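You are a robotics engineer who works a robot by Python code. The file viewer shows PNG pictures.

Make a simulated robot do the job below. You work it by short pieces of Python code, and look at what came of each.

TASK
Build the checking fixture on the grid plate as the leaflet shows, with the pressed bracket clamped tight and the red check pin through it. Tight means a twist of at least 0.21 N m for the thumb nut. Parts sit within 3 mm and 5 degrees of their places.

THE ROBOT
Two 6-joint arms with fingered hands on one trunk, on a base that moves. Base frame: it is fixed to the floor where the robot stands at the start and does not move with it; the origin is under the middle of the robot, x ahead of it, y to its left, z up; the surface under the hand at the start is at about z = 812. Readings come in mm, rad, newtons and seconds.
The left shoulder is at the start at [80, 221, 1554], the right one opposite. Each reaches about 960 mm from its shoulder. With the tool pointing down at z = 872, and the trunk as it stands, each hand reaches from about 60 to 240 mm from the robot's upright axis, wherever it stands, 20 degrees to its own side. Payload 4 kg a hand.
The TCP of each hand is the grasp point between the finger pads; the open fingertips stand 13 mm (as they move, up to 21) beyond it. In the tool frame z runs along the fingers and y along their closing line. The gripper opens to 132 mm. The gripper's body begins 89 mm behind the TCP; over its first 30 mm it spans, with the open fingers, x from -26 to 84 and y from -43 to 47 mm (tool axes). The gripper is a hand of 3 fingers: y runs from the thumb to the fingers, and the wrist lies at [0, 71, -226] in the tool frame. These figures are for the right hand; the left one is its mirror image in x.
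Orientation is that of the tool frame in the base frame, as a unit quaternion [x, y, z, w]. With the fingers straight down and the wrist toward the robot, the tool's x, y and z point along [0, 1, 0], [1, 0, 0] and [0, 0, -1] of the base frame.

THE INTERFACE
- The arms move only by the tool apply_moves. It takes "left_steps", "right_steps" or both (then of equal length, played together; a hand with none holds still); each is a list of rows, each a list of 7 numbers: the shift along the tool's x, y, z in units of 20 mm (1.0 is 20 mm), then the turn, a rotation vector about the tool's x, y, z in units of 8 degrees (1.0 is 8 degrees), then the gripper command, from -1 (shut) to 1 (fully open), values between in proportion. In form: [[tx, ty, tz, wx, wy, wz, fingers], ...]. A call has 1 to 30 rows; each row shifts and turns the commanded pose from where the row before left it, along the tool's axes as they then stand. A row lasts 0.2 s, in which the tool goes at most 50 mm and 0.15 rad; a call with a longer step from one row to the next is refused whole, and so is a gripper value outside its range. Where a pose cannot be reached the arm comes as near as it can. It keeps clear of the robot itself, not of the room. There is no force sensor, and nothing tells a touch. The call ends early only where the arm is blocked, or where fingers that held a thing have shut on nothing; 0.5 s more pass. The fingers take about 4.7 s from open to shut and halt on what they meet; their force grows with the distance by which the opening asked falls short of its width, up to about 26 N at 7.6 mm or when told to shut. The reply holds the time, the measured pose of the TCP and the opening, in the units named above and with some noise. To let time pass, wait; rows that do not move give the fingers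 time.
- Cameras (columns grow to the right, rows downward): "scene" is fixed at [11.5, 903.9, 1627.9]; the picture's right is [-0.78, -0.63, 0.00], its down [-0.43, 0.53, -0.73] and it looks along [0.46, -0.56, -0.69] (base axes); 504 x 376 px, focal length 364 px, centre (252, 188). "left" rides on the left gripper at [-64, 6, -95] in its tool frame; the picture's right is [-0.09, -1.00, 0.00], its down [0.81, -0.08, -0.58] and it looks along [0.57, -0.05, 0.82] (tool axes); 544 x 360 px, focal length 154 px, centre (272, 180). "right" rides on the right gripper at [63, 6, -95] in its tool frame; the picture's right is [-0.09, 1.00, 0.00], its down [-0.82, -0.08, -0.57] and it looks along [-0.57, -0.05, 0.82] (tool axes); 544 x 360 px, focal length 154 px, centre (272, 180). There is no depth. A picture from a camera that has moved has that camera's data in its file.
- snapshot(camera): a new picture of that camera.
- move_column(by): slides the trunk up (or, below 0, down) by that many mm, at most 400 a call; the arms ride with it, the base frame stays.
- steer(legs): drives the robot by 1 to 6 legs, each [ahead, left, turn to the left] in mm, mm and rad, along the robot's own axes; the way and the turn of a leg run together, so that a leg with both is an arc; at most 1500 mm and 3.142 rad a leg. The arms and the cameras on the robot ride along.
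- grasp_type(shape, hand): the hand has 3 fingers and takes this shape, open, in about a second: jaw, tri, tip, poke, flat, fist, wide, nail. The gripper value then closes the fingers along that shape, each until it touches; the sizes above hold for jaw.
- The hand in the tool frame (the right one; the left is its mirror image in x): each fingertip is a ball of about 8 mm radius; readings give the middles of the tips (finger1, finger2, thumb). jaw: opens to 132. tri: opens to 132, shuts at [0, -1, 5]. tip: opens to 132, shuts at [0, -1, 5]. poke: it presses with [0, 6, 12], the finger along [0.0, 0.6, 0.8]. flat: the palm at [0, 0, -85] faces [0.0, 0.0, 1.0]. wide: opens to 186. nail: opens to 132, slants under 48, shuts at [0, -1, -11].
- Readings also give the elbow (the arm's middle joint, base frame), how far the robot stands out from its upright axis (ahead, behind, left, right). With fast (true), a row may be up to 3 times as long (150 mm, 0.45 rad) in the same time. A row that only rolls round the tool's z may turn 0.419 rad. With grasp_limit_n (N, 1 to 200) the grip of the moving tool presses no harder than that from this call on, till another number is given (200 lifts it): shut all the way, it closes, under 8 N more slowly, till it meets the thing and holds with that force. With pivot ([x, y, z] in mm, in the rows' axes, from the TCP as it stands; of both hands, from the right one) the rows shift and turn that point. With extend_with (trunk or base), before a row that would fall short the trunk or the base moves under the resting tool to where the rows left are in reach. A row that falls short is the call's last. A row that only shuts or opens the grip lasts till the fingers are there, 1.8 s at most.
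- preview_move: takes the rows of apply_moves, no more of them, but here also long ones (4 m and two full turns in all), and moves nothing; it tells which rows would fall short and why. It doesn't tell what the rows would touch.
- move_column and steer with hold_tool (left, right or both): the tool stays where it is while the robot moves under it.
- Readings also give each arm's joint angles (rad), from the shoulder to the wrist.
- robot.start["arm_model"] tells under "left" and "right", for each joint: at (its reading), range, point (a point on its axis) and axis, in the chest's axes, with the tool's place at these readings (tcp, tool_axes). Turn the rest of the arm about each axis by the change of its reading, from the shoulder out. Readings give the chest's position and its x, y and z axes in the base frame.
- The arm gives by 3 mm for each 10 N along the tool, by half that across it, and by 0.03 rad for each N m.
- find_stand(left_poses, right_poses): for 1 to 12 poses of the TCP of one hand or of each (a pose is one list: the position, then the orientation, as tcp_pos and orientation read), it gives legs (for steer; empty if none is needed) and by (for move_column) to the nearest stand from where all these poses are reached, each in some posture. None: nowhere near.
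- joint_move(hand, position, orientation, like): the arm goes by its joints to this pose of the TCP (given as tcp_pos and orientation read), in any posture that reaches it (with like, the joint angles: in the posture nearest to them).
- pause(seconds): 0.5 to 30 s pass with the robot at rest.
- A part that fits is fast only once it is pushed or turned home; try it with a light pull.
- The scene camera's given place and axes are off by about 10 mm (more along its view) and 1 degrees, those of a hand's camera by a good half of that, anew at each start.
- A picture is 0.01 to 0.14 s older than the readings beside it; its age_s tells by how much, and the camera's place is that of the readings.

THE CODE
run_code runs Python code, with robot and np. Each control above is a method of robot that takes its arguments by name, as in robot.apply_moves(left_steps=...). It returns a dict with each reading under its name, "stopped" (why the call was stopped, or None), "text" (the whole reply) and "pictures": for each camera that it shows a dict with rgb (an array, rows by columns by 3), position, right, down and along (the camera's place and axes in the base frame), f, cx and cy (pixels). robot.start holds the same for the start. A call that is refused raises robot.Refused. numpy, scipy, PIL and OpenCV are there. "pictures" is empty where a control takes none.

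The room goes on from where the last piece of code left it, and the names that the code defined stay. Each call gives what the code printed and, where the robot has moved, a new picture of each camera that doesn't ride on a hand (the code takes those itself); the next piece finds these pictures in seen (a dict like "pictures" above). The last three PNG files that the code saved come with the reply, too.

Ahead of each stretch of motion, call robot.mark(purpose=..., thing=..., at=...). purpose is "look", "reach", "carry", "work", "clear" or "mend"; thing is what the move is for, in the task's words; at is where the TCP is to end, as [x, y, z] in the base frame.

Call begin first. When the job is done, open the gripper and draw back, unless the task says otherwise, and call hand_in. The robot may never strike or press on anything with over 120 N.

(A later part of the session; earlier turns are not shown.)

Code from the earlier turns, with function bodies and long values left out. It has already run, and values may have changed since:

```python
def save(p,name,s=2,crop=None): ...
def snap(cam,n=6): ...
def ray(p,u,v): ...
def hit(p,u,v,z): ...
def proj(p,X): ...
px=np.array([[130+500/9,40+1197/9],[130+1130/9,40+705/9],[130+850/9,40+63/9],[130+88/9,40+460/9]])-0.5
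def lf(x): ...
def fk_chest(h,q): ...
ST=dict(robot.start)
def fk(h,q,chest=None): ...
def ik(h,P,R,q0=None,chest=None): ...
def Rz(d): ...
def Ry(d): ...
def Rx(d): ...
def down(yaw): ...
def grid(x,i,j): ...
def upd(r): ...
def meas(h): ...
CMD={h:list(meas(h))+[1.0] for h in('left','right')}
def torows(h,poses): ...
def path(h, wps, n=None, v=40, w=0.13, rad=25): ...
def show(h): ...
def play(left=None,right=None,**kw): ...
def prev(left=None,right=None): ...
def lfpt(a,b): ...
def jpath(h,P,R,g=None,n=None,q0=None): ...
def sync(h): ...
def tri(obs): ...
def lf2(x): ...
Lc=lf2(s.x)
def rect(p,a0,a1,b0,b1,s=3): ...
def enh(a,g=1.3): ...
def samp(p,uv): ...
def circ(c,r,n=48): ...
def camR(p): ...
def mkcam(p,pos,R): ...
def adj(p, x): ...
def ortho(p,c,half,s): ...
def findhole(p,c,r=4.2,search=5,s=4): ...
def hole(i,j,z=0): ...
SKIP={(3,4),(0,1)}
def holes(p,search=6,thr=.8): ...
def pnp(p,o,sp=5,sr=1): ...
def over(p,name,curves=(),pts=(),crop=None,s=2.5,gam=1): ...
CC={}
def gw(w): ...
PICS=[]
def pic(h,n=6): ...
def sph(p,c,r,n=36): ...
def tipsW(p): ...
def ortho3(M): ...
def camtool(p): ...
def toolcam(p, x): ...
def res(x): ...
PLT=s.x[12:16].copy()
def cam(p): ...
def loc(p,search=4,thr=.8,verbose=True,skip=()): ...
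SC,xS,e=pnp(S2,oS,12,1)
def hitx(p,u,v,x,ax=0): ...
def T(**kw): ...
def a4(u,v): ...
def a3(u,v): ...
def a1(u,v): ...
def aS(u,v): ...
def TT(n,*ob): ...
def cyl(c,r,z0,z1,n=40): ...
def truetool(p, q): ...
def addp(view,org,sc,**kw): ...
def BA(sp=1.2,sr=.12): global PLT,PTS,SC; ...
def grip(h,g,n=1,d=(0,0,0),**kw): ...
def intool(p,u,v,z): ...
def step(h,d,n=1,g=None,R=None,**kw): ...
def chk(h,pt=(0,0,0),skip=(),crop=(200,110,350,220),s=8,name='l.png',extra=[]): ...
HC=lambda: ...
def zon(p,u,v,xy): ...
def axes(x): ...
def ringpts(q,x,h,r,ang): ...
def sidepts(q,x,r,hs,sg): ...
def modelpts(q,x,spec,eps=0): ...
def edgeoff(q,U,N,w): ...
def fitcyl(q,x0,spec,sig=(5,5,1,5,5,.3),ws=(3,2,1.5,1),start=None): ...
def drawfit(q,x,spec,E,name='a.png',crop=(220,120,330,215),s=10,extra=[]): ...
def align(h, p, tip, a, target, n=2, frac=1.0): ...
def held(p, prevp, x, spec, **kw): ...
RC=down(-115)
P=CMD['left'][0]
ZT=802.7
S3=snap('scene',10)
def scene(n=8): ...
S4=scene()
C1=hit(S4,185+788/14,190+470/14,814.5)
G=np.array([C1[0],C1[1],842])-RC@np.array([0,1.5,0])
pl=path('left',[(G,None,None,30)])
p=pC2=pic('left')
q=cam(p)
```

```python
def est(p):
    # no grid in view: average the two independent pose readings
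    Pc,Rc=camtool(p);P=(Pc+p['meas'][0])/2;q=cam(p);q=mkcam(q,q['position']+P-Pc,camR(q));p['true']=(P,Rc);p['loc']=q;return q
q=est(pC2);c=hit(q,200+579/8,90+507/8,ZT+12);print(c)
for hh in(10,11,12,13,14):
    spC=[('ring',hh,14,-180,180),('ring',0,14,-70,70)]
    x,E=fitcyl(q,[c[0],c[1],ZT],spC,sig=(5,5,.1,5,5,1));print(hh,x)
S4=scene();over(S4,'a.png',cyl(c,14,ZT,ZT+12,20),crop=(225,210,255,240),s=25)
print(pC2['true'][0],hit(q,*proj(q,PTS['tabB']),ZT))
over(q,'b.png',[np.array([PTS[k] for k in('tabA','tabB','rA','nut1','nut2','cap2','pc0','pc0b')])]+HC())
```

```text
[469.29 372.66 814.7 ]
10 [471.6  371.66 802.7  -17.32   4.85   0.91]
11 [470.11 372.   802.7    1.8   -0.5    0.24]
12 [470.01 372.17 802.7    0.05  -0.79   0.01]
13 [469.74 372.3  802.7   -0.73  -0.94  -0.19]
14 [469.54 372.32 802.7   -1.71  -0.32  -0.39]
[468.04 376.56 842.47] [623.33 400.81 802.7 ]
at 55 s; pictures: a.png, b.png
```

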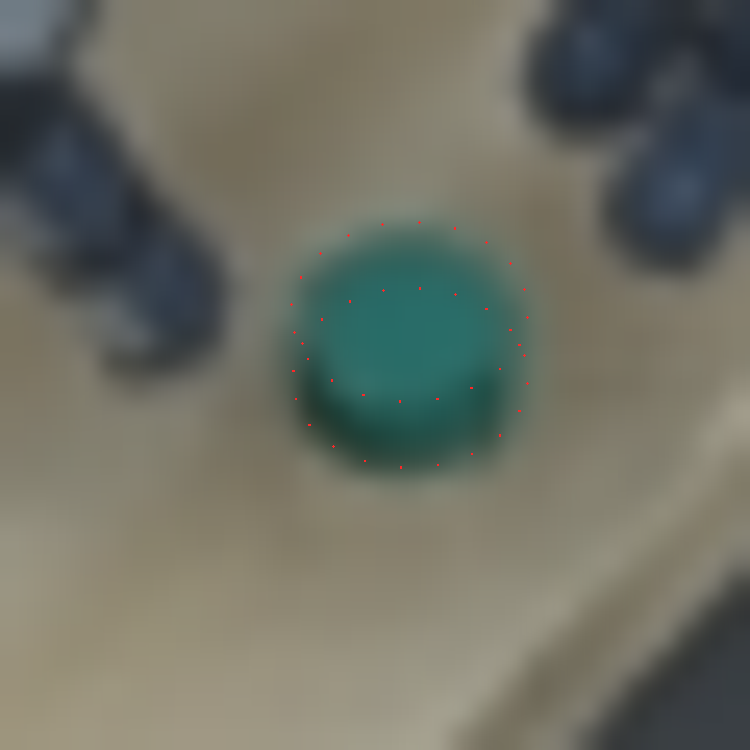

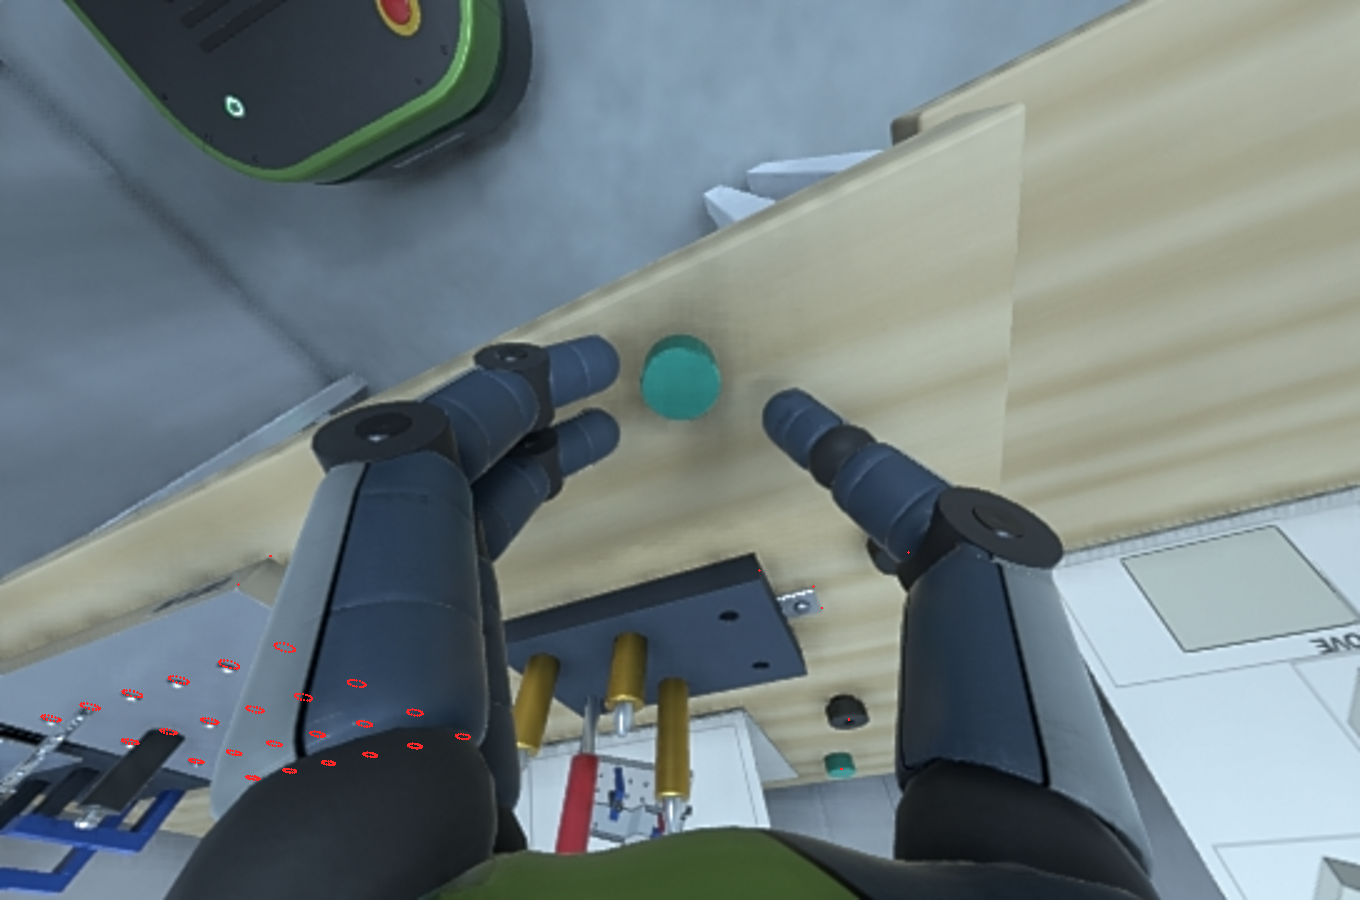

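```python
spC=[('ring',12,14,-180,180),('ring',0,14,0,70)]
C1=np.array([470,372.2,ZT]);RC=down(-115)@Rx(-2)
off=CMD['left'][0]-pC2['true'][0];print(off)
G=C1+[0,0,12.3]-RC@np.array([0,1.3,0])+off*[1,1,.5]
pl=path('left',[(G+[0,0,12],RC,None,8),(G,None,None,5)]);r=play(pl);p=pic('left');q=est(p);print(p['true'][0]);over(q,'a.png',cyl(C1,14,ZT,ZT+12),crop=(200,110,350,220),s=8,gam=.8)
r=grip('left',-1,1);p=pC3=pic('left');q=est(p);print(p['true'][0],p['tips']);over(q,'l.png',cyl(C1,14,ZT,ZT+12),crop=(200,110,350,220),s=8,gam=.8)
```

```text
[-0.63  0.85 -0.47]
left tcp [469.7 373.5 815.7] err [-0.22 -0.73  0.98] rot err [-0.17 -0.28  0.18] w 41.3 q [0.262, -0.023, 0.0, 1.695, -0.517, -1.248, -2.204] chest [2.7, 0.9, 1424.7] t 56.8
[469.79 373.4  816.04]
left tcp [469.7 373.1 815.4] err [-0.22 -1.13  0.68] rot err [-0.26 -0.15  0.18] w 19.6 q [0.262, -0.023, 0.0, 1.693, -0.515, -1.248, -2.204] chest [2.7, 1.0, 1424.6] t 58.7
[469.26 373.54 815.45] [[-12.2  16.1   5. ]
 [ 11.6  16.5   4.6]
 [ -0.1 -18.    2.6]]
at 59 s; pictures: scene, a.png, l.png
```

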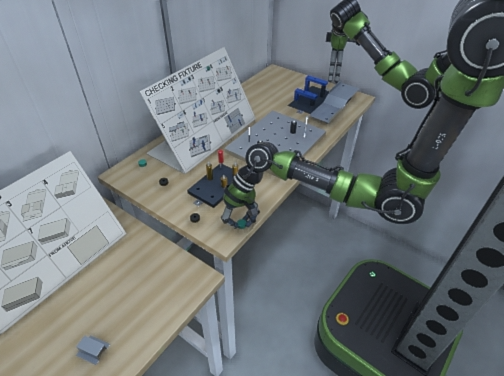

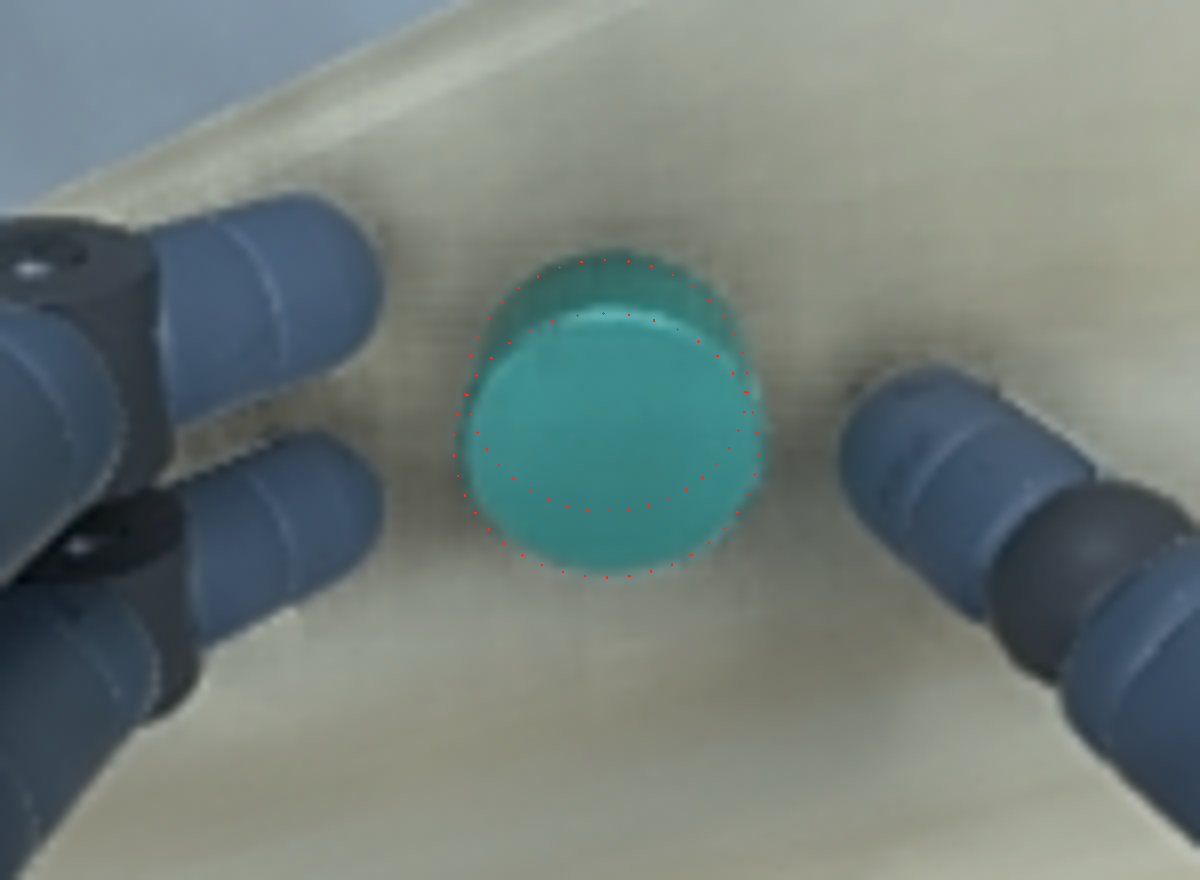

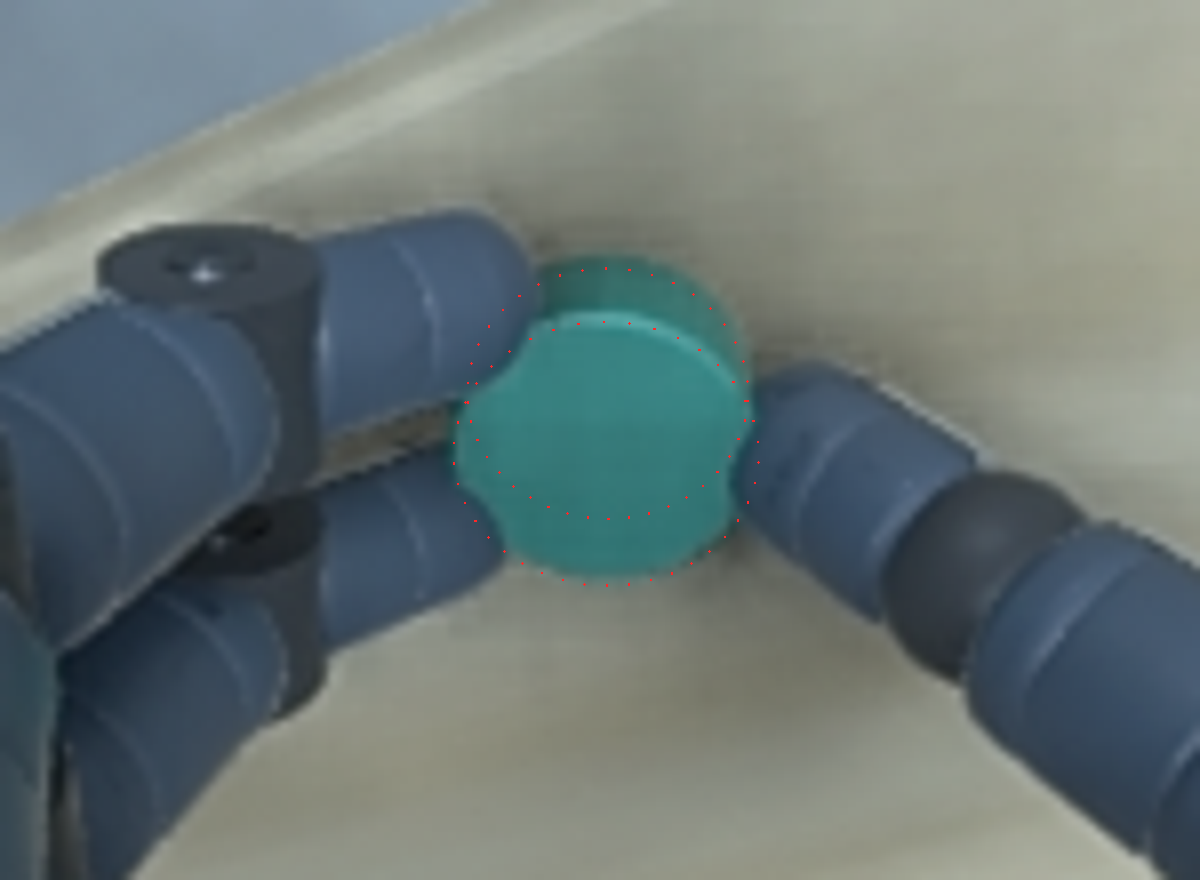

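```python
H=hole(1,1);RP=down(-125)@Rx(-2)
E_=H+[0,0,54+13.5+48]-RP@np.array([0,1.5,0])
robot.mark(purpose='carry',thing='the green cap for the tall rest',at=[float(E_[0]),float(E_[1]),880.])
P=CMD['left'][0]
pl=path('left',[(P+[0,0,16],None,None,8),(P+[5,-20,70],None,None,30),([520,200,945],None,None),(E_+[-5,50,12],RP,None),(E_,None,None,25)]);prev(pl)
r=play(pl);p=pC4=chk('left',[0,1.5,13.5],extra=cyl(H,12,PLT[2],PLT[2]+45),crop=(200,90,350,200));print(H)
```

```text
every row is in reach
left fingertips at the last pose, as now bent (base frame): [[594.0, -103.0, 934.0], [614.0, -117.0, 934.0], [624.0, -82.0, 935.0]]
left tcp [614.  -95.9 937.6] err [1.01 0.78 0.66] rot err [-0.15  0.02  0.2 ] w 19.7 q [-0.639, 0.703, 0.0, 0.993, -0.668, -1.684, -1.621] chest [4.4, -2.0, 1424.3] t 63.3
loc 13 shift [-0.77 -0.55 -0.82] rot [-0.01 -0.02 -0.01] rms 0.056
true [613.57 -96.08 937.58] true-cmd [0.58 0.6  0.64] pt [612.46 -97.69 924.14] tips [[-12.2, 16.1, 5.0], [11.6, 16.5, 4.6], [-0.1, -18.0, 2.6]]
[612.13 -97.9  821.49]
at 63 s; pictures: scene, l.png
```

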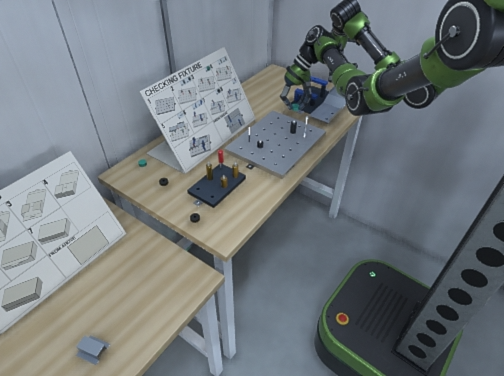

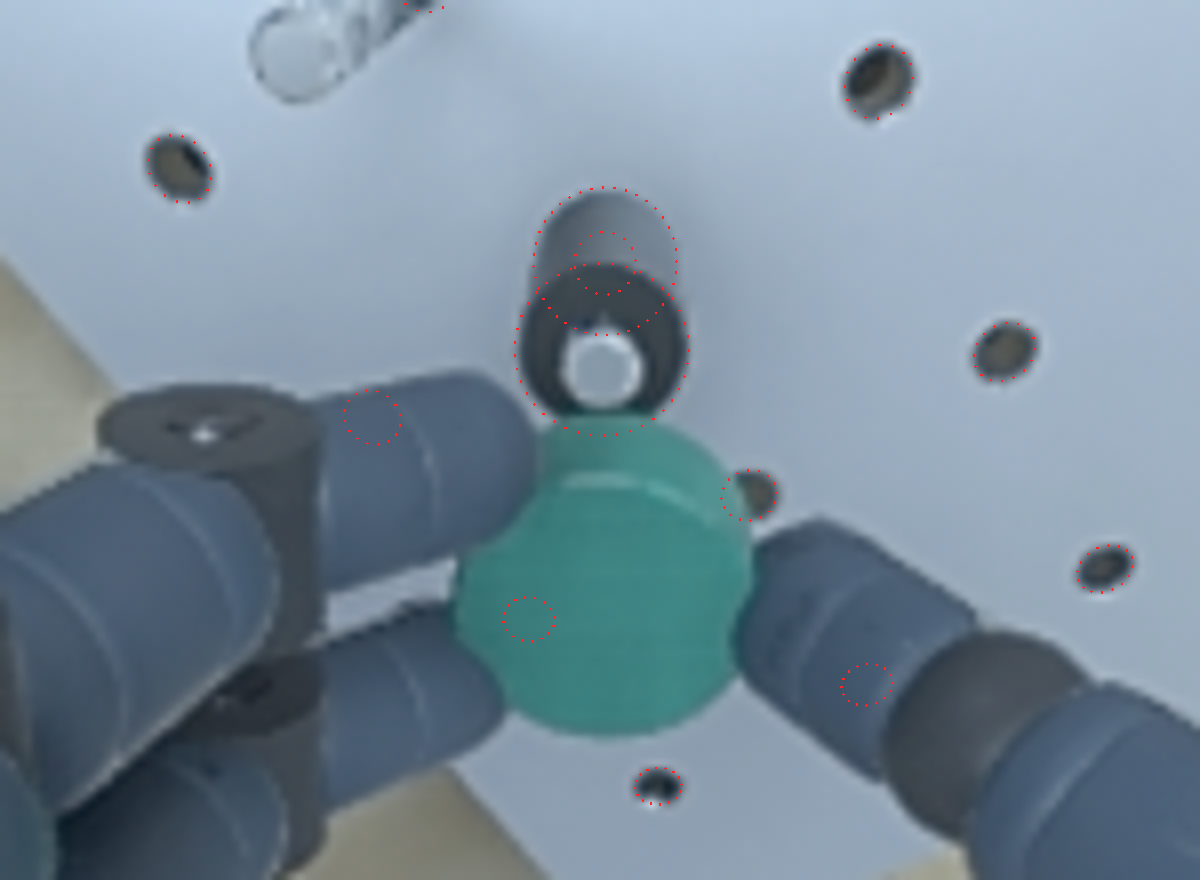

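```python
q=pC4['loc'];P,R=pC4['true']
print('spigot',hit(q,200+602/8,90+369/8,PLT[2]+53)-H)
spC=[('ring',11.5,14,-20,65),('ring',11.5,14,120,215),('ring',11.5,14,-100,-80),('ring',0,14,-25,70)]
for zz in(12.5,13.5,14.5):
    x,E=fitcyl(q,P+R@np.array([0,1.5,zz]),spC,sig=(5,5,.1,3,3,.3));bb,a=axes(x);print(x,'tool',R.T@(bb-P),bb-H)
x,E=fitcyl(q,P+R@np.array([0,1.5,13.5]),spC,sig=(5,5,.1,1,1,.3));bb,a=axes(x);print(x)
r=align('left',pC4,bb,a,H+[0,0,56],5,frac=0);p=pC5=chk('left',extra=cyl(H,12,PLT[2],PLT[2]+45));x,E=held(p,pC4,x,spC,sig=(5,5,.1,1,1,.3));bb,a=axes(x);print(x,bb-H);drawfit(p['loc'],x,spC,E)
```

```text
spigot [-0.4  0.4 53. ]
[613.04 -96.78 925.14   1.29  -2.21   0.33] tool [-0.04  0.45 12.46] [  0.91   1.13 103.65]
[613.51 -97.07 924.14   1.47  -2.44   0.53] tool [ 0.51  0.39 13.46] [  1.38   0.83 102.65]
[614.   -97.3  923.14   1.44  -2.59   0.65] tool [ 1.04  0.26 14.46] [  1.87   0.61 101.65]
[613.63 -96.96 924.14   0.71  -2.91   0.5 ]
left tcp [614.  -97.4 891.7] err [2.52 0.22 1.42] rot err [-0.12  0.13  0.2 ] w 19.7 q [-0.641, 0.719, 0.0, 0.831, -0.663, -1.571, -1.529] chest [4.5, -1.9, 1424.3] t 64.7
loc 11 shift [-0.22 -1.24  0.13] rot [-0.04 -0.02  0.06] rms 0.085
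true [613.19 -97.47 891.34] true-cmd [1.71 0.15 1.05] pt [613.19 -97.47 891.34] tips [[-12.2, 16.1, 5.0], [11.6, 16.5, 4.6], [-0.1, -18.0, 2.6]]
[612.92 -98.54 877.9    1.86  -2.89   0.65] [ 0.79 -0.64 56.41]
at 65 s; pictures: scene, l.png, a.png
```

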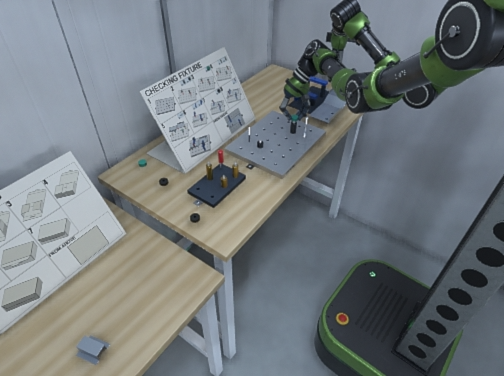

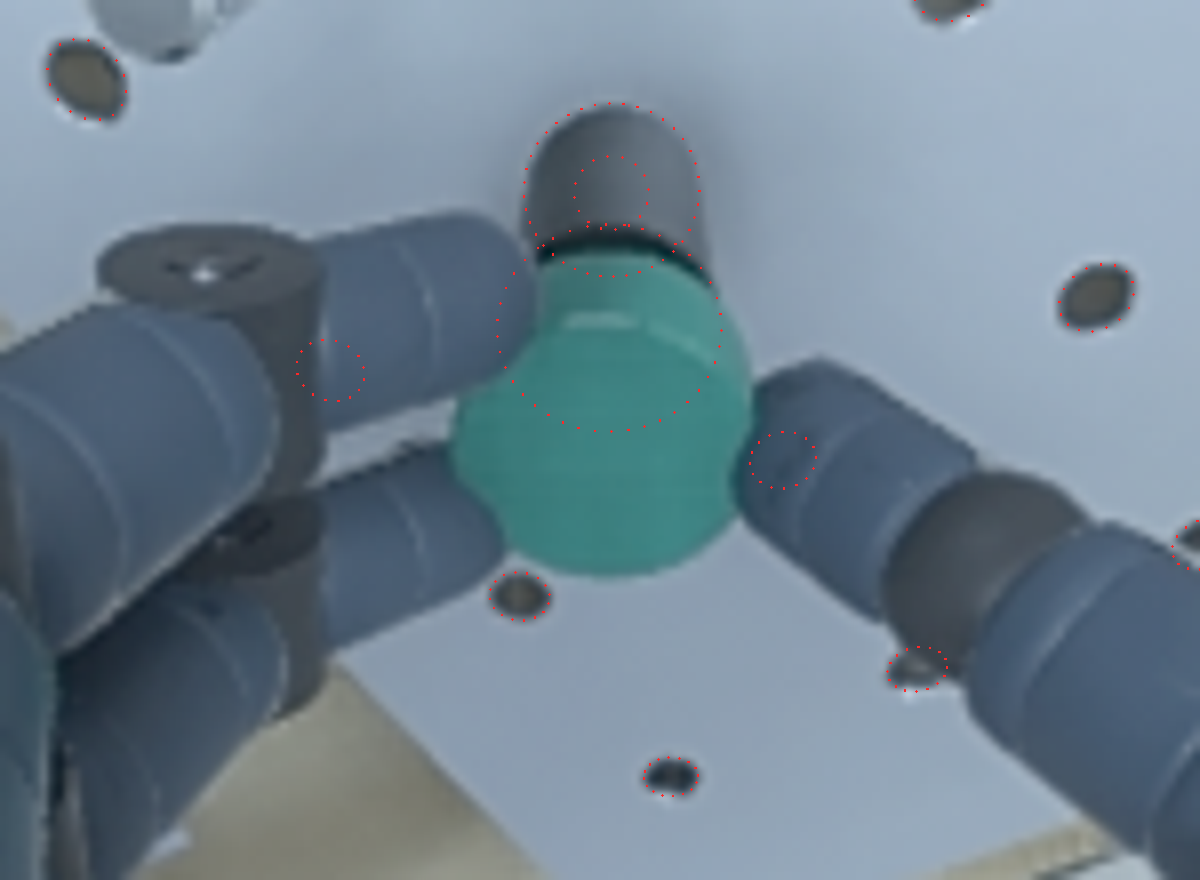

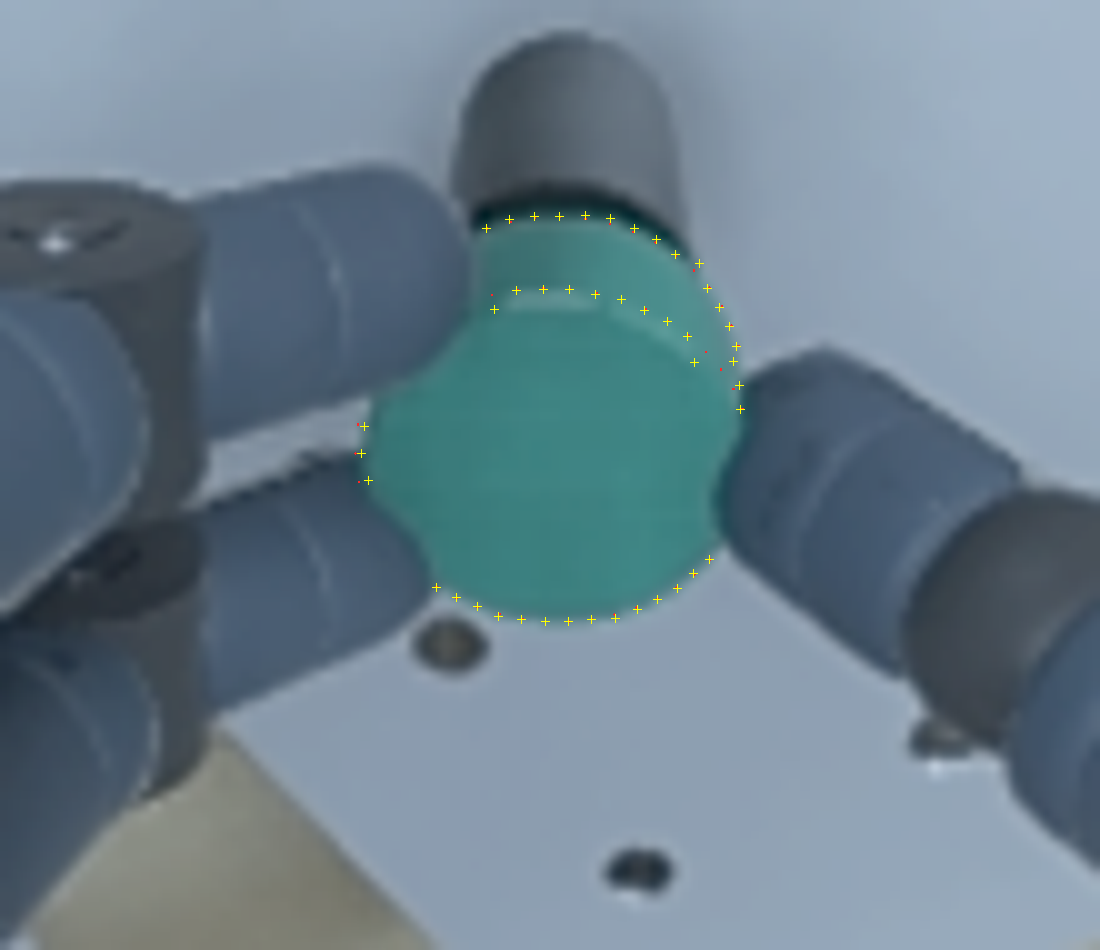

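```python
r=step('left',[-.6,.5,-8.5],3);p=chk('left',[0,.5,12.5],extra=cyl(H,12,PLT[2],PLT[2]+45));print(H)
```

```text
left tcp [612.  -96.4 883.7] err [1.12 0.72 1.92] rot err [-0.15  0.02  0.2 ] w 19.3 q [-0.641, 0.719, 0.0, 0.806, -0.663, -1.552, -1.513] chest [4.4, -1.8, 1424.3] t 65.8
loc 11 shift [-0.57  0.2  -0.25] rot [-0.03  0.04 -0.  ] rms 0.095
true [612.05 -97.14 883.34] true-cmd [ 1.17 -0.02  1.56] pt [611.54 -97.91 870.87] tips [[-11.4, 14.3, 3.9], [11.6, 16.5, 4.6], [0.6, -19.8, 4.1]]
[612.13 -97.9  821.49]
at 66 s; pictures: scene, l.png
```

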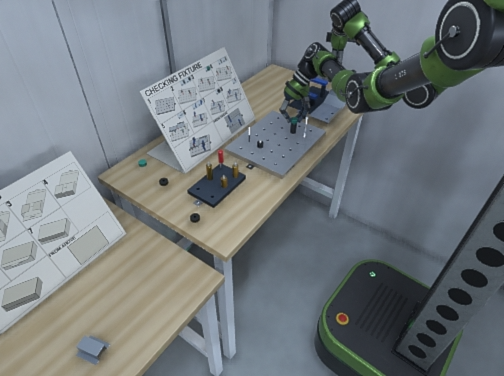

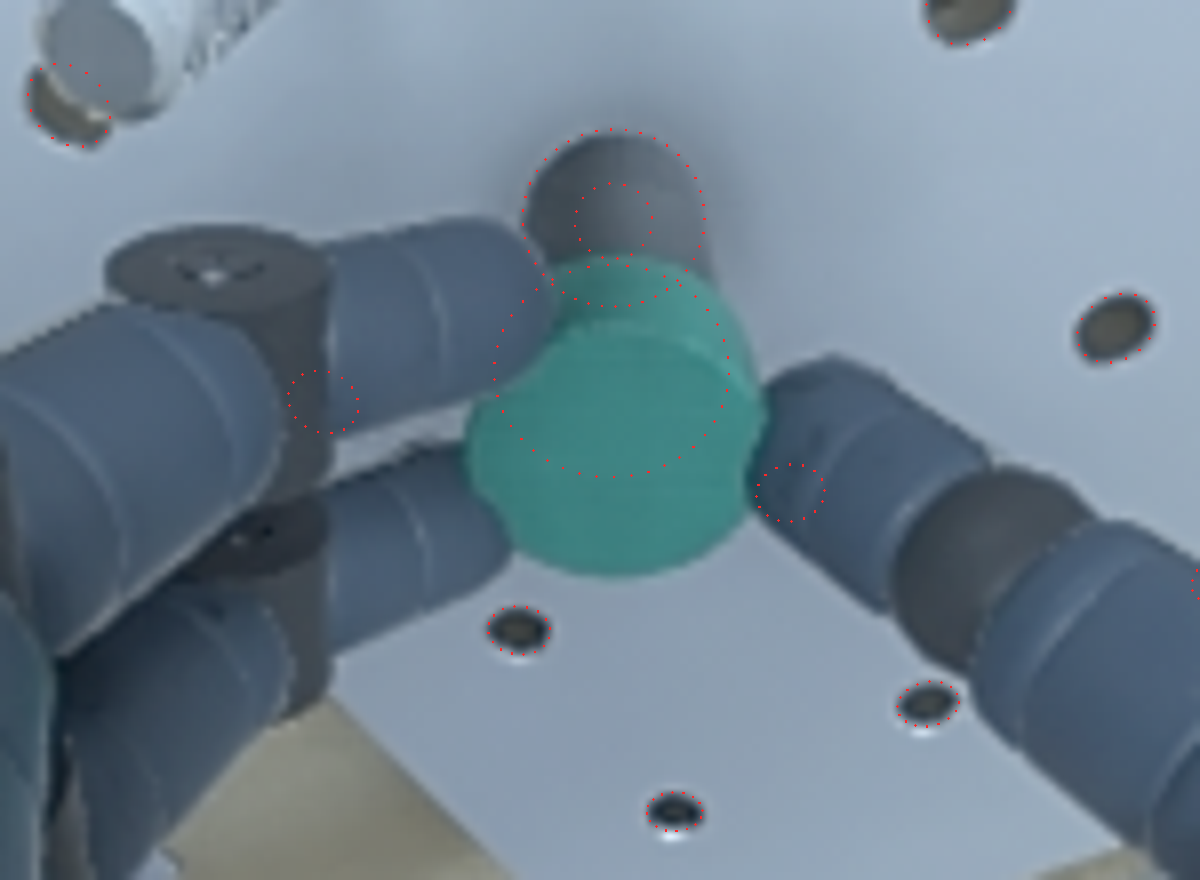

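```python
robot.mark(purpose='work',thing='press the green cap home on the tall rest',at=[612.,-97.,878.])
r=step('left',[0,.2,-7],3);p=chk('left',[0,0,12.5],extra=cyl(H,14,PLT[2]+45,PLT[2]+57),name='a.png')
r=step('left',[0,0,-6],2);p=chk('left',[0,0,12.5],extra=cyl(H,14,PLT[2]+45,PLT[2]+57))
```

```text
left tcp [612.3 -97.9 878.3] err [ 1.42 -0.98  3.52] rot err [-0.08 -0.12  0.09] w 19.5 q [-0.642, 0.723, 0.0, 0.784, -0.663, -1.536, -1.499] chest [4.0, -1.9, 1424.3] t 67.0
loc 11 shift [-0.85 -0.78 -0.14] rot [-0.02 -0.05  0.04] rms 0.105
true [612.37 -97.43 878.22] true-cmd [ 1.49 -0.51  3.44] pt [612.18 -97.82 865.73] tips [[-12.2, 15.5, 3.5], [11.6, 16.5, 4.6], [0.1, -19.3, 3.8]]
left tcp [612.  -97.7 876.8] err [ 1.12 -0.78  8.02] rot err [-0.18 -0.45  0.2 ] w 19.9 q [-0.642, 0.728, 0.0, 0.768, -0.665, -1.524, -1.492] chest [2.5, -1.5, 1425.4] t 67.7
loc 11 shift [-0.22 -1.17 -0.92] rot [ 0.03  0.   -0.01] rms 0.11
true [612.55 -97.55 876.89] true-cmd [ 1.66 -0.63  8.1 ] pt [612.4  -97.94 864.4 ] tips [[-12.2, 15.5, 3.5], [11.6, 16.5, 4.6], [0.1, -19.3, 3.8]]
at 68 s; pictures: scene, a.png, l.png
```

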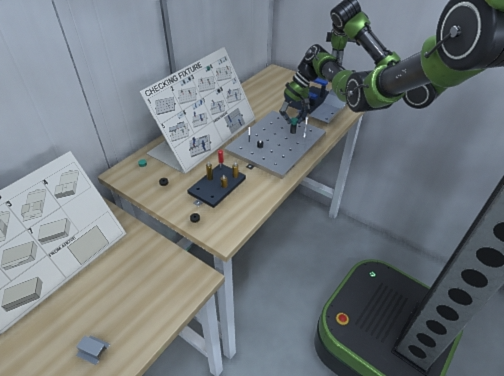

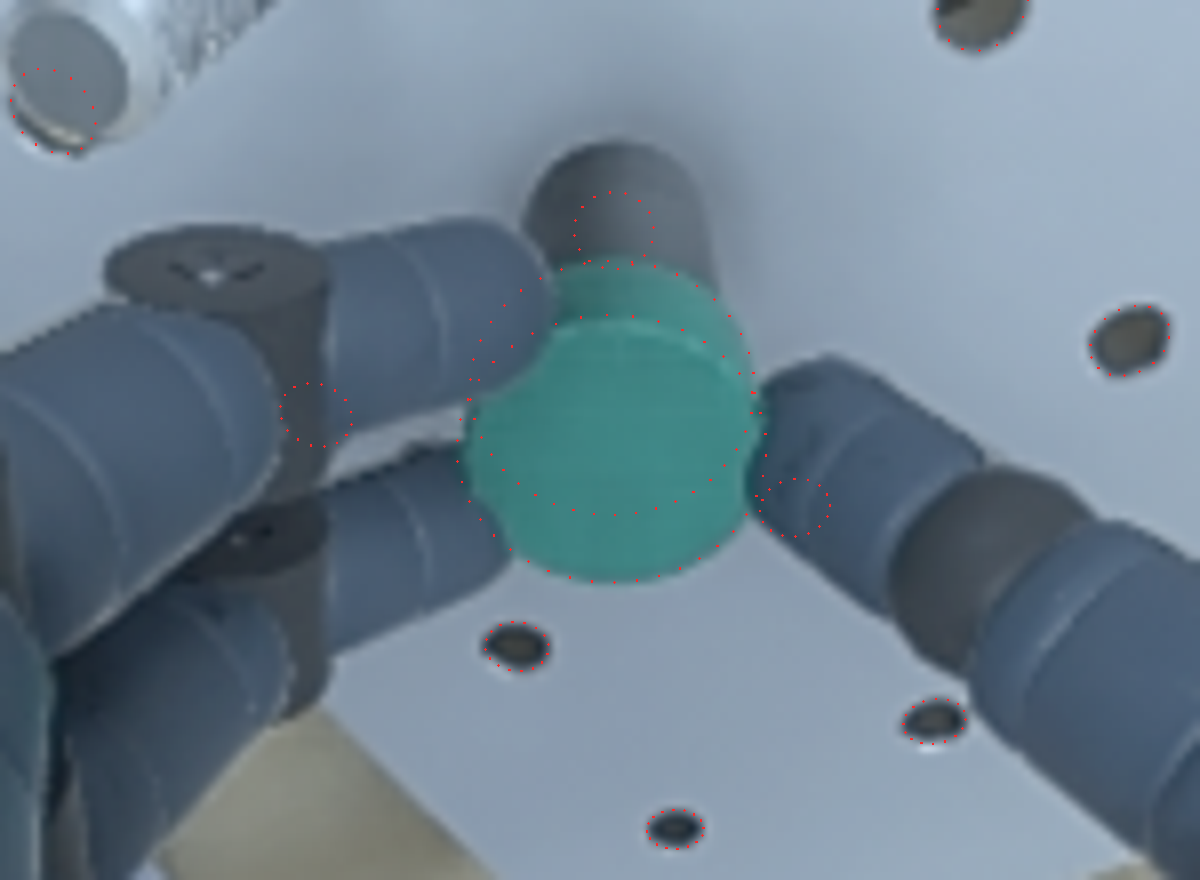

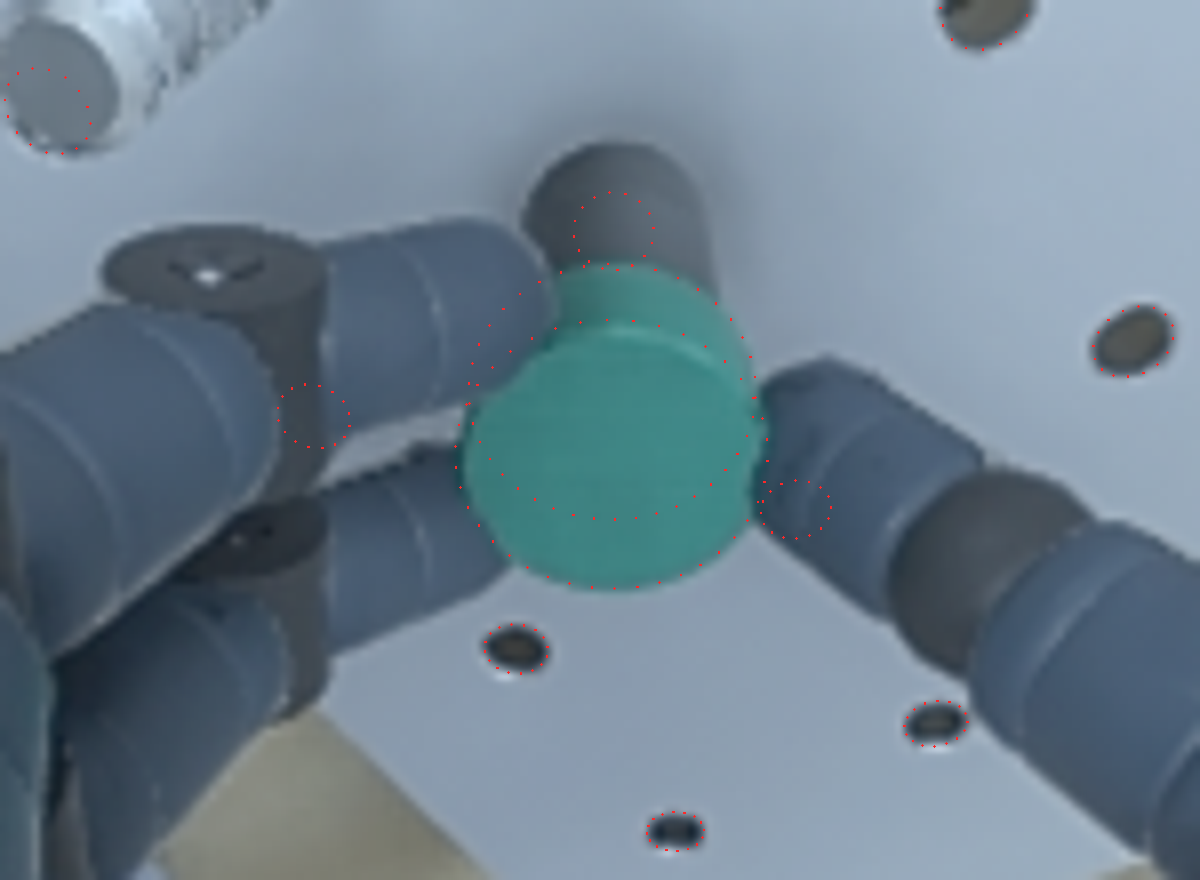

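```python
r=step('left',[0,0,12],3);p=chk('left',[0,0,12.5],extra=cyl(H,14,PLT[2]+45,PLT[2]+57)+[circ(H,11.8)])
```

```text
left tcp [612.2 -96.4 881.1] err [1.32 0.52 0.32] rot err [-0.01  0.1   0.19] w 18.8 q [-0.641, 0.719, 0.0, 0.799, -0.663, -1.546, -1.51] chest [4.1, -2.1, 1424.2] t 68.9
loc 11 shift [-1.3  -0.33 -0.38] rot [-0.04  0.01  0.02] rms 0.153
true [612.   -97.13 880.99] true-cmd [ 1.11 -0.21  0.2 ] pt [611.75 -97.48 868.5 ] tips [[-12.2, 15.5, 3.5], [12.2, 16.0, 6.0], [-0.4, -20.3, 3.7]]
at 69 s; pictures: scene, l.png
```

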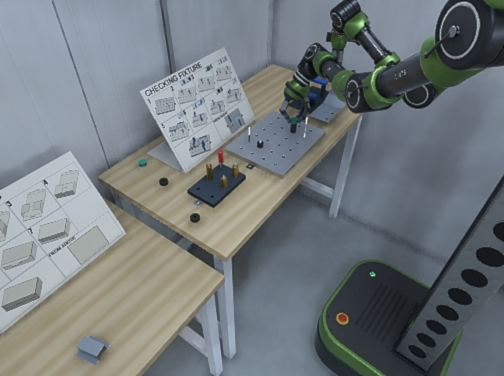

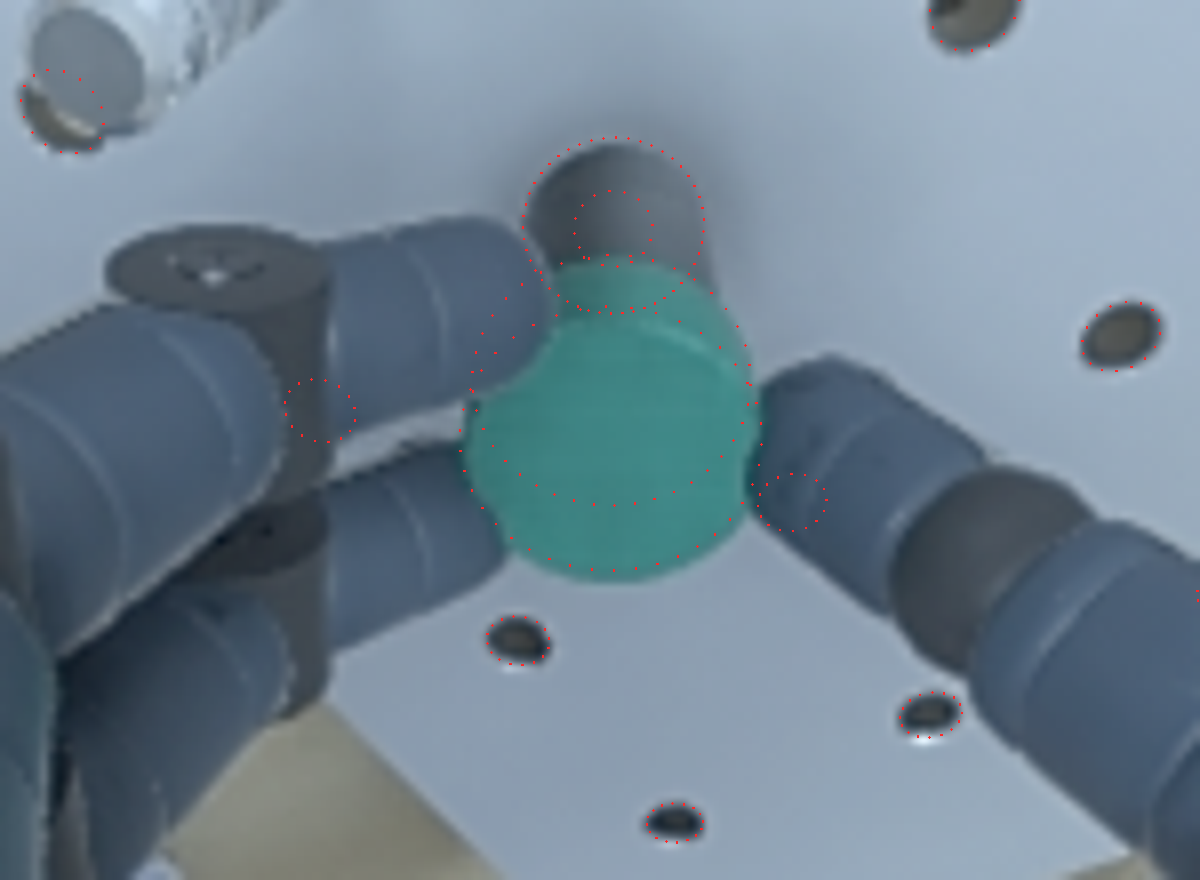

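```python
def footz(p,H,r=11.8):
    q=p['loc'];out=[]
    x=np.r_[H,0,0,0];sp=[('ring',0,r,-40,40)]
    U=proj(q,modelpts(q,x,sp));Tn=proj(q,modelpts(q,x,sp,.2))-U;Tn/=np.linalg.norm(Tn,axis=1)[:,None];N=Tn[:,::-1]*[1,-1]
    d,g=edgeoff(q,U,N,2);k=((proj(q,modelpts(q,x+[0,0,1,0,0,0],sp))-U)*N).sum(1);return np.median(d/k)
for p in PICS[-6:]: print(p['true'][0],round(footz(p,H),2))
```

```text
[613.57 -96.08 937.58] 2.12
[613.19 -97.47 891.34] 0.99
[612.05 -97.14 883.34] 1.42
[612.37 -97.43 878.22] 1.35
[612.55 -97.55 876.89] 1.66
[612.   -97.13 880.99] 3.13
at 69 s; pictures: none, as the robot has not moved
```

```python
r=step('left',[0,0,-6],2)
robot.mark(purpose='clear',thing='the green cap on the tall rest',at=[612.,-97.,960.])
r=grip('left',gw(42),1,d=(0,0,3))
for n,(u,v),s_ in(('BL',(595,428),0),('BR',(190,422),1),('TR',(70,758),2),('TL',(570,765),3)):
    Lc[s_]=tri([(CC['L1'],u/2.5,v/2.5),(SC,*(px[s_]+.5))])
print(Lc)
print('table far',hit(CC['L1'],742/2.5,545/2.5,ZT),hit(SC,99,177,ZT),'wall/floor',hit(CC['R1'],340/2.5,560/2.5,0),hit(SC,330/3,590/3,0))
def lfdist(X):
    u=Lc[1]-Lc[0];v=Lc[3]-Lc[0];d=X-Lc[0];a=np.clip(d@u/(u@u),0,1);b=np.clip(d@v/(v@v),0,1);return np.linalg.norm(d-a*u-b*v)
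def spheres(h,P,R,q,chest=None,w=42):
    sg=-1 if h=='left' else 1;o=w/2+8
    T=[((12,o,5),9),((-12,o,5),9),((0,-o,4),9),((12,o+14,-18),13),((-12,o+14,-18),13),((0,-o-8,-20),12),((13,50+max(0,w-42)*.2,-51),15),((-13,50+max(0,w-42)*.2,-51),15),((0,-54-max(0,w-42)*.2,-48),15),((0,0,-125),46),((0,25,-172),42),((0,71,-226),62),((sg*66,6,-103),24)]
    out=[(P+R@np.array(t),r) for t,r in T];pts=fk(h,q,chest)[2]
    out+=[(pts[4]+(pts[5]-pts[4])*t,46) for t in(0,.25,.5,.75)]+[(pts[3],75)]
    return out
C2=np.array([916.1,383.7,ZT]);c0=np.array(ST['chest position'])
for bx,by,bz in((180,0,0),(220,0,0),(220,60,0),(260,60,0),(160,40,-100)):
  for yaw in(120,135,150,165):
    R=down(yaw)@Rx(-2);ch=c0+[bx,by,bz];q,e=ik('left',C2+[0,0,12],R,[.3,.6,0,.8,.5,-1,2.3],ch)
    print(bx,by,bz,yaw,q,round(e,1),[int(lfdist(c)-r) for c,r in spheres('left',C2+[0,0,12],R,q,ch)])
```

```text
left tcp [613.5 -97.7 878.6] err [ 2.62 -0.78  3.82] rot err [-0.08 -0.12  0.2 ] w 19.3 q [-0.641, 0.73, 0.0, 0.77, -0.663, -1.531, -1.497] chest [3.9, -1.6, 1424.8] t 69.9
left tcp [611.8 -96.1 879.4] err [0.92 0.82 1.62] rot err [-0.12  0.13  0.2 ] w 28.4 q [-0.639, 0.723, 0.0, 0.787, -0.663, -1.539, -1.506] chest [4.4, 0.3, 1424.0] t 70.7
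[[ 761.54  324.09  810.49]
 [ 796.64  -96.75  806.88]
 [ 942.33  -82.64 1066.8 ]
 [ 912.51  334.57 1068.35]]
table far [984.73 526.58 802.7 ] [976.73 521.05 802.7 ] wall/floor [ 2421.34 -1109.02     0.  ] [1705.54  212.12   -0.  ]
180 0 0 120 [ 0.33  0.93  0.    0.21  0.76 -1.02  1.39] 31.2 [126, 147, 140, 115, 136, 128, 102, 124, 117, 39, 34, 43, 130, 227, 174, 124, 81, 306]
180 0 0 135 [ 0.32  0.92  0.    0.21  0.77 -0.88  1.6 ] 22.0 [119, 140, 146, 104, 126, 135, 90, 114, 127, 40, 30, 35, 131, 226, 172, 122, 78, 305]
180 0 0 150 [ 0.31  0.92  0.    0.21  0.73 -0.74  1.85] 13.7 [113, 133, 151, 95, 116, 142, 78, 102, 136, 41, 26, 26, 129, 225, 170, 118, 73, 305]
180 0 0 165 [ 0.29  0.91  0.    0.21  0.6  -0.6   2.17] 7.1 [109, 126, 156, 87, 106, 147, 68, 90, 144, 42, 21, 14, 125, 223, 167, 114, 66, 303]
220 0 0 120 [ 0.36  0.92  0.    0.21  0.75 -1.1   1.4 ] 7.8 [126, 147, 140, 115, 136, 128, 102, 124, 117, 39, 34, 43, 130, 196, 145, 99, 65, 274]
220 0 0 135 [ 0.35  0.83  0.    0.37  0.72 -1.02  1.68] 0.0 [119, 140, 146, 104, 126, 135, 90, 114, 127, 40, 30, 35, 131, 195, 144, 97, 62, 274]
220 0 0 150 [ 0.33  0.71  0.    0.61  0.62 -0.94  2.01] 0.0 [113, 133, 151, 95, 116, 142, 78, 102, 136, 41, 26, 26, 129, 198, 146, 98, 59, 280]
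220 0 0 165 [ 0.31  0.65  0.    0.72  0.47 -0.84  2.35] 0.0 [109, 126, 156, 87, 106, 147, 68, 90, 144, 42, 21, 14, 125, 200, 148, 99, 56, 284]
220 60 0 120 [ 0.26  0.8   0.    0.44  0.71 -1.15  1.56] 0.0 [126, 147, 140, 115, 136, 128, 102, 124, 117, 39, 34, 43, 130, 191, 141, 97, 66, 270]
220 60 0 135 [ 0.25  0.68  0.    0.65  0.66 -1.06  1.86] 0.0 [119, 140, 146, 104, 126, 135, 90, 114, 127, 40, 30, 35, 131, 195, 146, 100, 65, 276]
220 60 0 150 [ 0.24  0.62  0.    0.77  0.55 -0.95  2.16] 0.0 [113, 133, 151, 95, 116, 142, 78, 102, 136, 41, 26, 26, 129, 199, 149, 102, 63, 282]
220 60 0 165 [ 0.21  0.57  0.    0.85  0.39 -0.85  2.5 ] 0.0 [109, 126, 156, 87, 106, 147, 68, 90, 144, 42, 21, 14, 125, 202, 151, 102, 59, 286]
260 60 0 120 [ 0.28  0.57  0.    0.86  0.67 -1.31  1.67] 0.0 [126, 147, 140, 115, 136, 128, 102, 124, 117, 39, 34, 43, 130, 176, 130, 90, 63, 256]
260 60 0 135 [ 0.27  0.51  0.    0.96  0.62 -1.18  1.93] 0.0 [119, 140, 146, 104, 126, 135, 90, 114, 127, 40, 30, 35, 131, 183, 136, 94, 62, 263]
260 60 0 150 [ 0.25  0.46  0.    1.04  0.52 -1.05  2.2 ] 0.0 [113, 133, 151, 95, 116, 142, 78, 102, 136, 41, 26, 26, 129, 188, 141, 96, 60, 270]
260 60 0 165 [ 0.23  0.43  0.    1.09  0.37 -0.95  2.52] 0.0 [109, 126, 156, 87, 106, 147, 68, 90, 144, 42, 21, 14, 125, 192, 143, 97, 56, 275]
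160 40 -100 120 [ 0.27  1.07  0.    0.21  0.7  -1.18  1.58] 3.5 [126, 147, 140, 115, 136, 128, 102, 124, 117, 39, 34, 43, 130, 192, 143, 99, 67, 272]
160 40 -100 135 [ 0.26  0.91  0.    0.53  0.63 -1.15  1.92] 0.0 [119, 140, 146, 104, 126, 135, 90, 114, 127, 40, 30, 35, 131, 187, 139, 96, 63, 267]
160 40 -100 150 [ 0.25  0.83  0.    0.69  0.51 -1.07  2.23] 0.0 [113, 133, 151, 95, 116, 142, 78, 102, 136, 41, 26, 26, 129, 187, 140, 96, 60, 268]
160 40 -100 165 [ 0.22  0.78  0.    0.79  0.35 -0.99  2.55] 0.0 [109, 126, 156, 87, 106, 147, 68, 90, 144, 42, 21, 14, 125, 187, 140, 95, 55, 269]
at 71 s; pictures: scene
```

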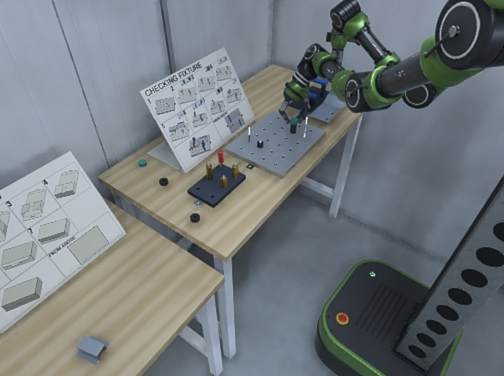

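```python
def yawrange(h,P,ch,tilt=np.eye(3),yaws=range(-195,196,15)):
    out=[]
    sg=1 if h=='left' else -1
    for yaw in yaws:
        q,e=ik(h,np.array(P,float),down(yaw)@tilt,[0,.3,0,1.3,np.sin(np.radians(yaw))*sg*.6,-1.5,np.radians(yaw)*.9*sg],ch)
        if e<.5 and q[5]<0 and abs(q[6]-np.radians(yaw)*sg)<1.5: out.append(yaw)
    return out
W=[('left','cap on srest',hole(2,4,34)),('left','hover',hole(2,4,120)),('left','sloc rack',[611,292,843]),('left','rack hi',[640,292,945]),('left','tloc pl',hole(2,0,30)),('left','tloc hi',hole(2,0,130)),('left','nutA',hole(3,4,65)),('left','nutB',hole(0,1,90)),('right','nutB',hole(0,1,90)),('left','nut1',[589,447,815]),('right','brk',[560,-390,860]),('right','brk pl',[632,-21,900])]
for b in((230,40,0),(100,40,0)):
    print(b)
    for h,n,P in W: print(' ',h,n,yawrange(h,P,c0+b))
```

```text
(230, 40, 0)
  left cap on srest [-195, -180, -165, -150, -135, -120, -105, 45, 60, 75, 90, 105, 120, 135]
  left hover [-195, -180, -165, -150, -135, 60, 75, 90, 105, 120, 135]
  left sloc rack [-165, -150, -135, -120, -105, -90, -75, 90, 105, 120, 135, 150, 165, 180]
  left rack hi [-165, -150, -135, -120, -105, -90, 105, 120, 135, 150, 165]
  left tloc pl [-195, -180, -165, -150, -135, -120, -105, 0, 15, 30, 45, 60, 75, 90, 105, 120]
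  left tloc hi [-195, -180, -165, -150, -135, 30, 45, 60, 75, 90, 105, 120]
  left nutA [-195, -180, -165, -150, -135, -120, -105, 60, 75, 90, 105, 120, 135]
  left nutB [-195, -180, -165, -150, 30, 45, 60, 75, 90, 105]
  right nutB [-150, -135, -120, -105, -90, -75, 120, 135, 150, 165, 180]
  left nut1 [-135, -120, -105, -90, -75, -60, -45, 105, 120, 135, 150, 165, 180, 195]
  right brk [-195, -180, -165, -150, -135, -120, 45, 60, 75, 90, 105, 120]
  right brk pl [-135, -120, -105, -90, -75, -60, 120, 135, 150, 165, 180, 195]
(100, 40, 0)
  left cap on srest [-195, -180, -165, -150, -135, -120, -105, -90, 45, 60, 75, 90, 105, 120, 135, 150]
  left hover [-195, -180, -165, -150, -135, -120, -105, 60, 75, 90, 105, 120, 135]
  left sloc rack [-165, -150, -135, -120, -105, -90, -75, 75, 90, 105, 120, 135, 150, 165]
  left rack hi [-165, -150, -135, -120, -105, -90, 90, 105, 120, 135, 150, 165]
  left tloc pl [-195, -180, -165, -150, -135, 60, 75, 90, 105, 120]
  left tloc hi [-195, -180, -165, -150, -135, -120, -105, 15, 30, 45, 60, 75, 90, 105, 120]
  left nutA [-180, -165, -150, -135, -120, -105, -90, -75, 45, 60, 75, 90, 105, 120, 135, 150]
  left nutB [-195, -180, -165, -150, -135, -120, 30, 45, 60, 75, 90, 105, 120]
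  right nutB [-150, -135, -120, -105, -90, -75, 105, 120, 135, 150, 165, 180]
  left nut1 [-150, -135, -120, -105, -90, -75, -60, -45, 90, 105, 120, 135, 150, 165, 180, 195]
  right brk [-195, -180, -165, -150, -135, -120, -105, 45, 60, 75, 90, 105, 120, 135]
  right brk pl [-150, -135, -120, -105, -90, -75, -60, 105, 120, 135, 150, 165, 180]
at 71 s; pictures: none, as the robot has not moved
```

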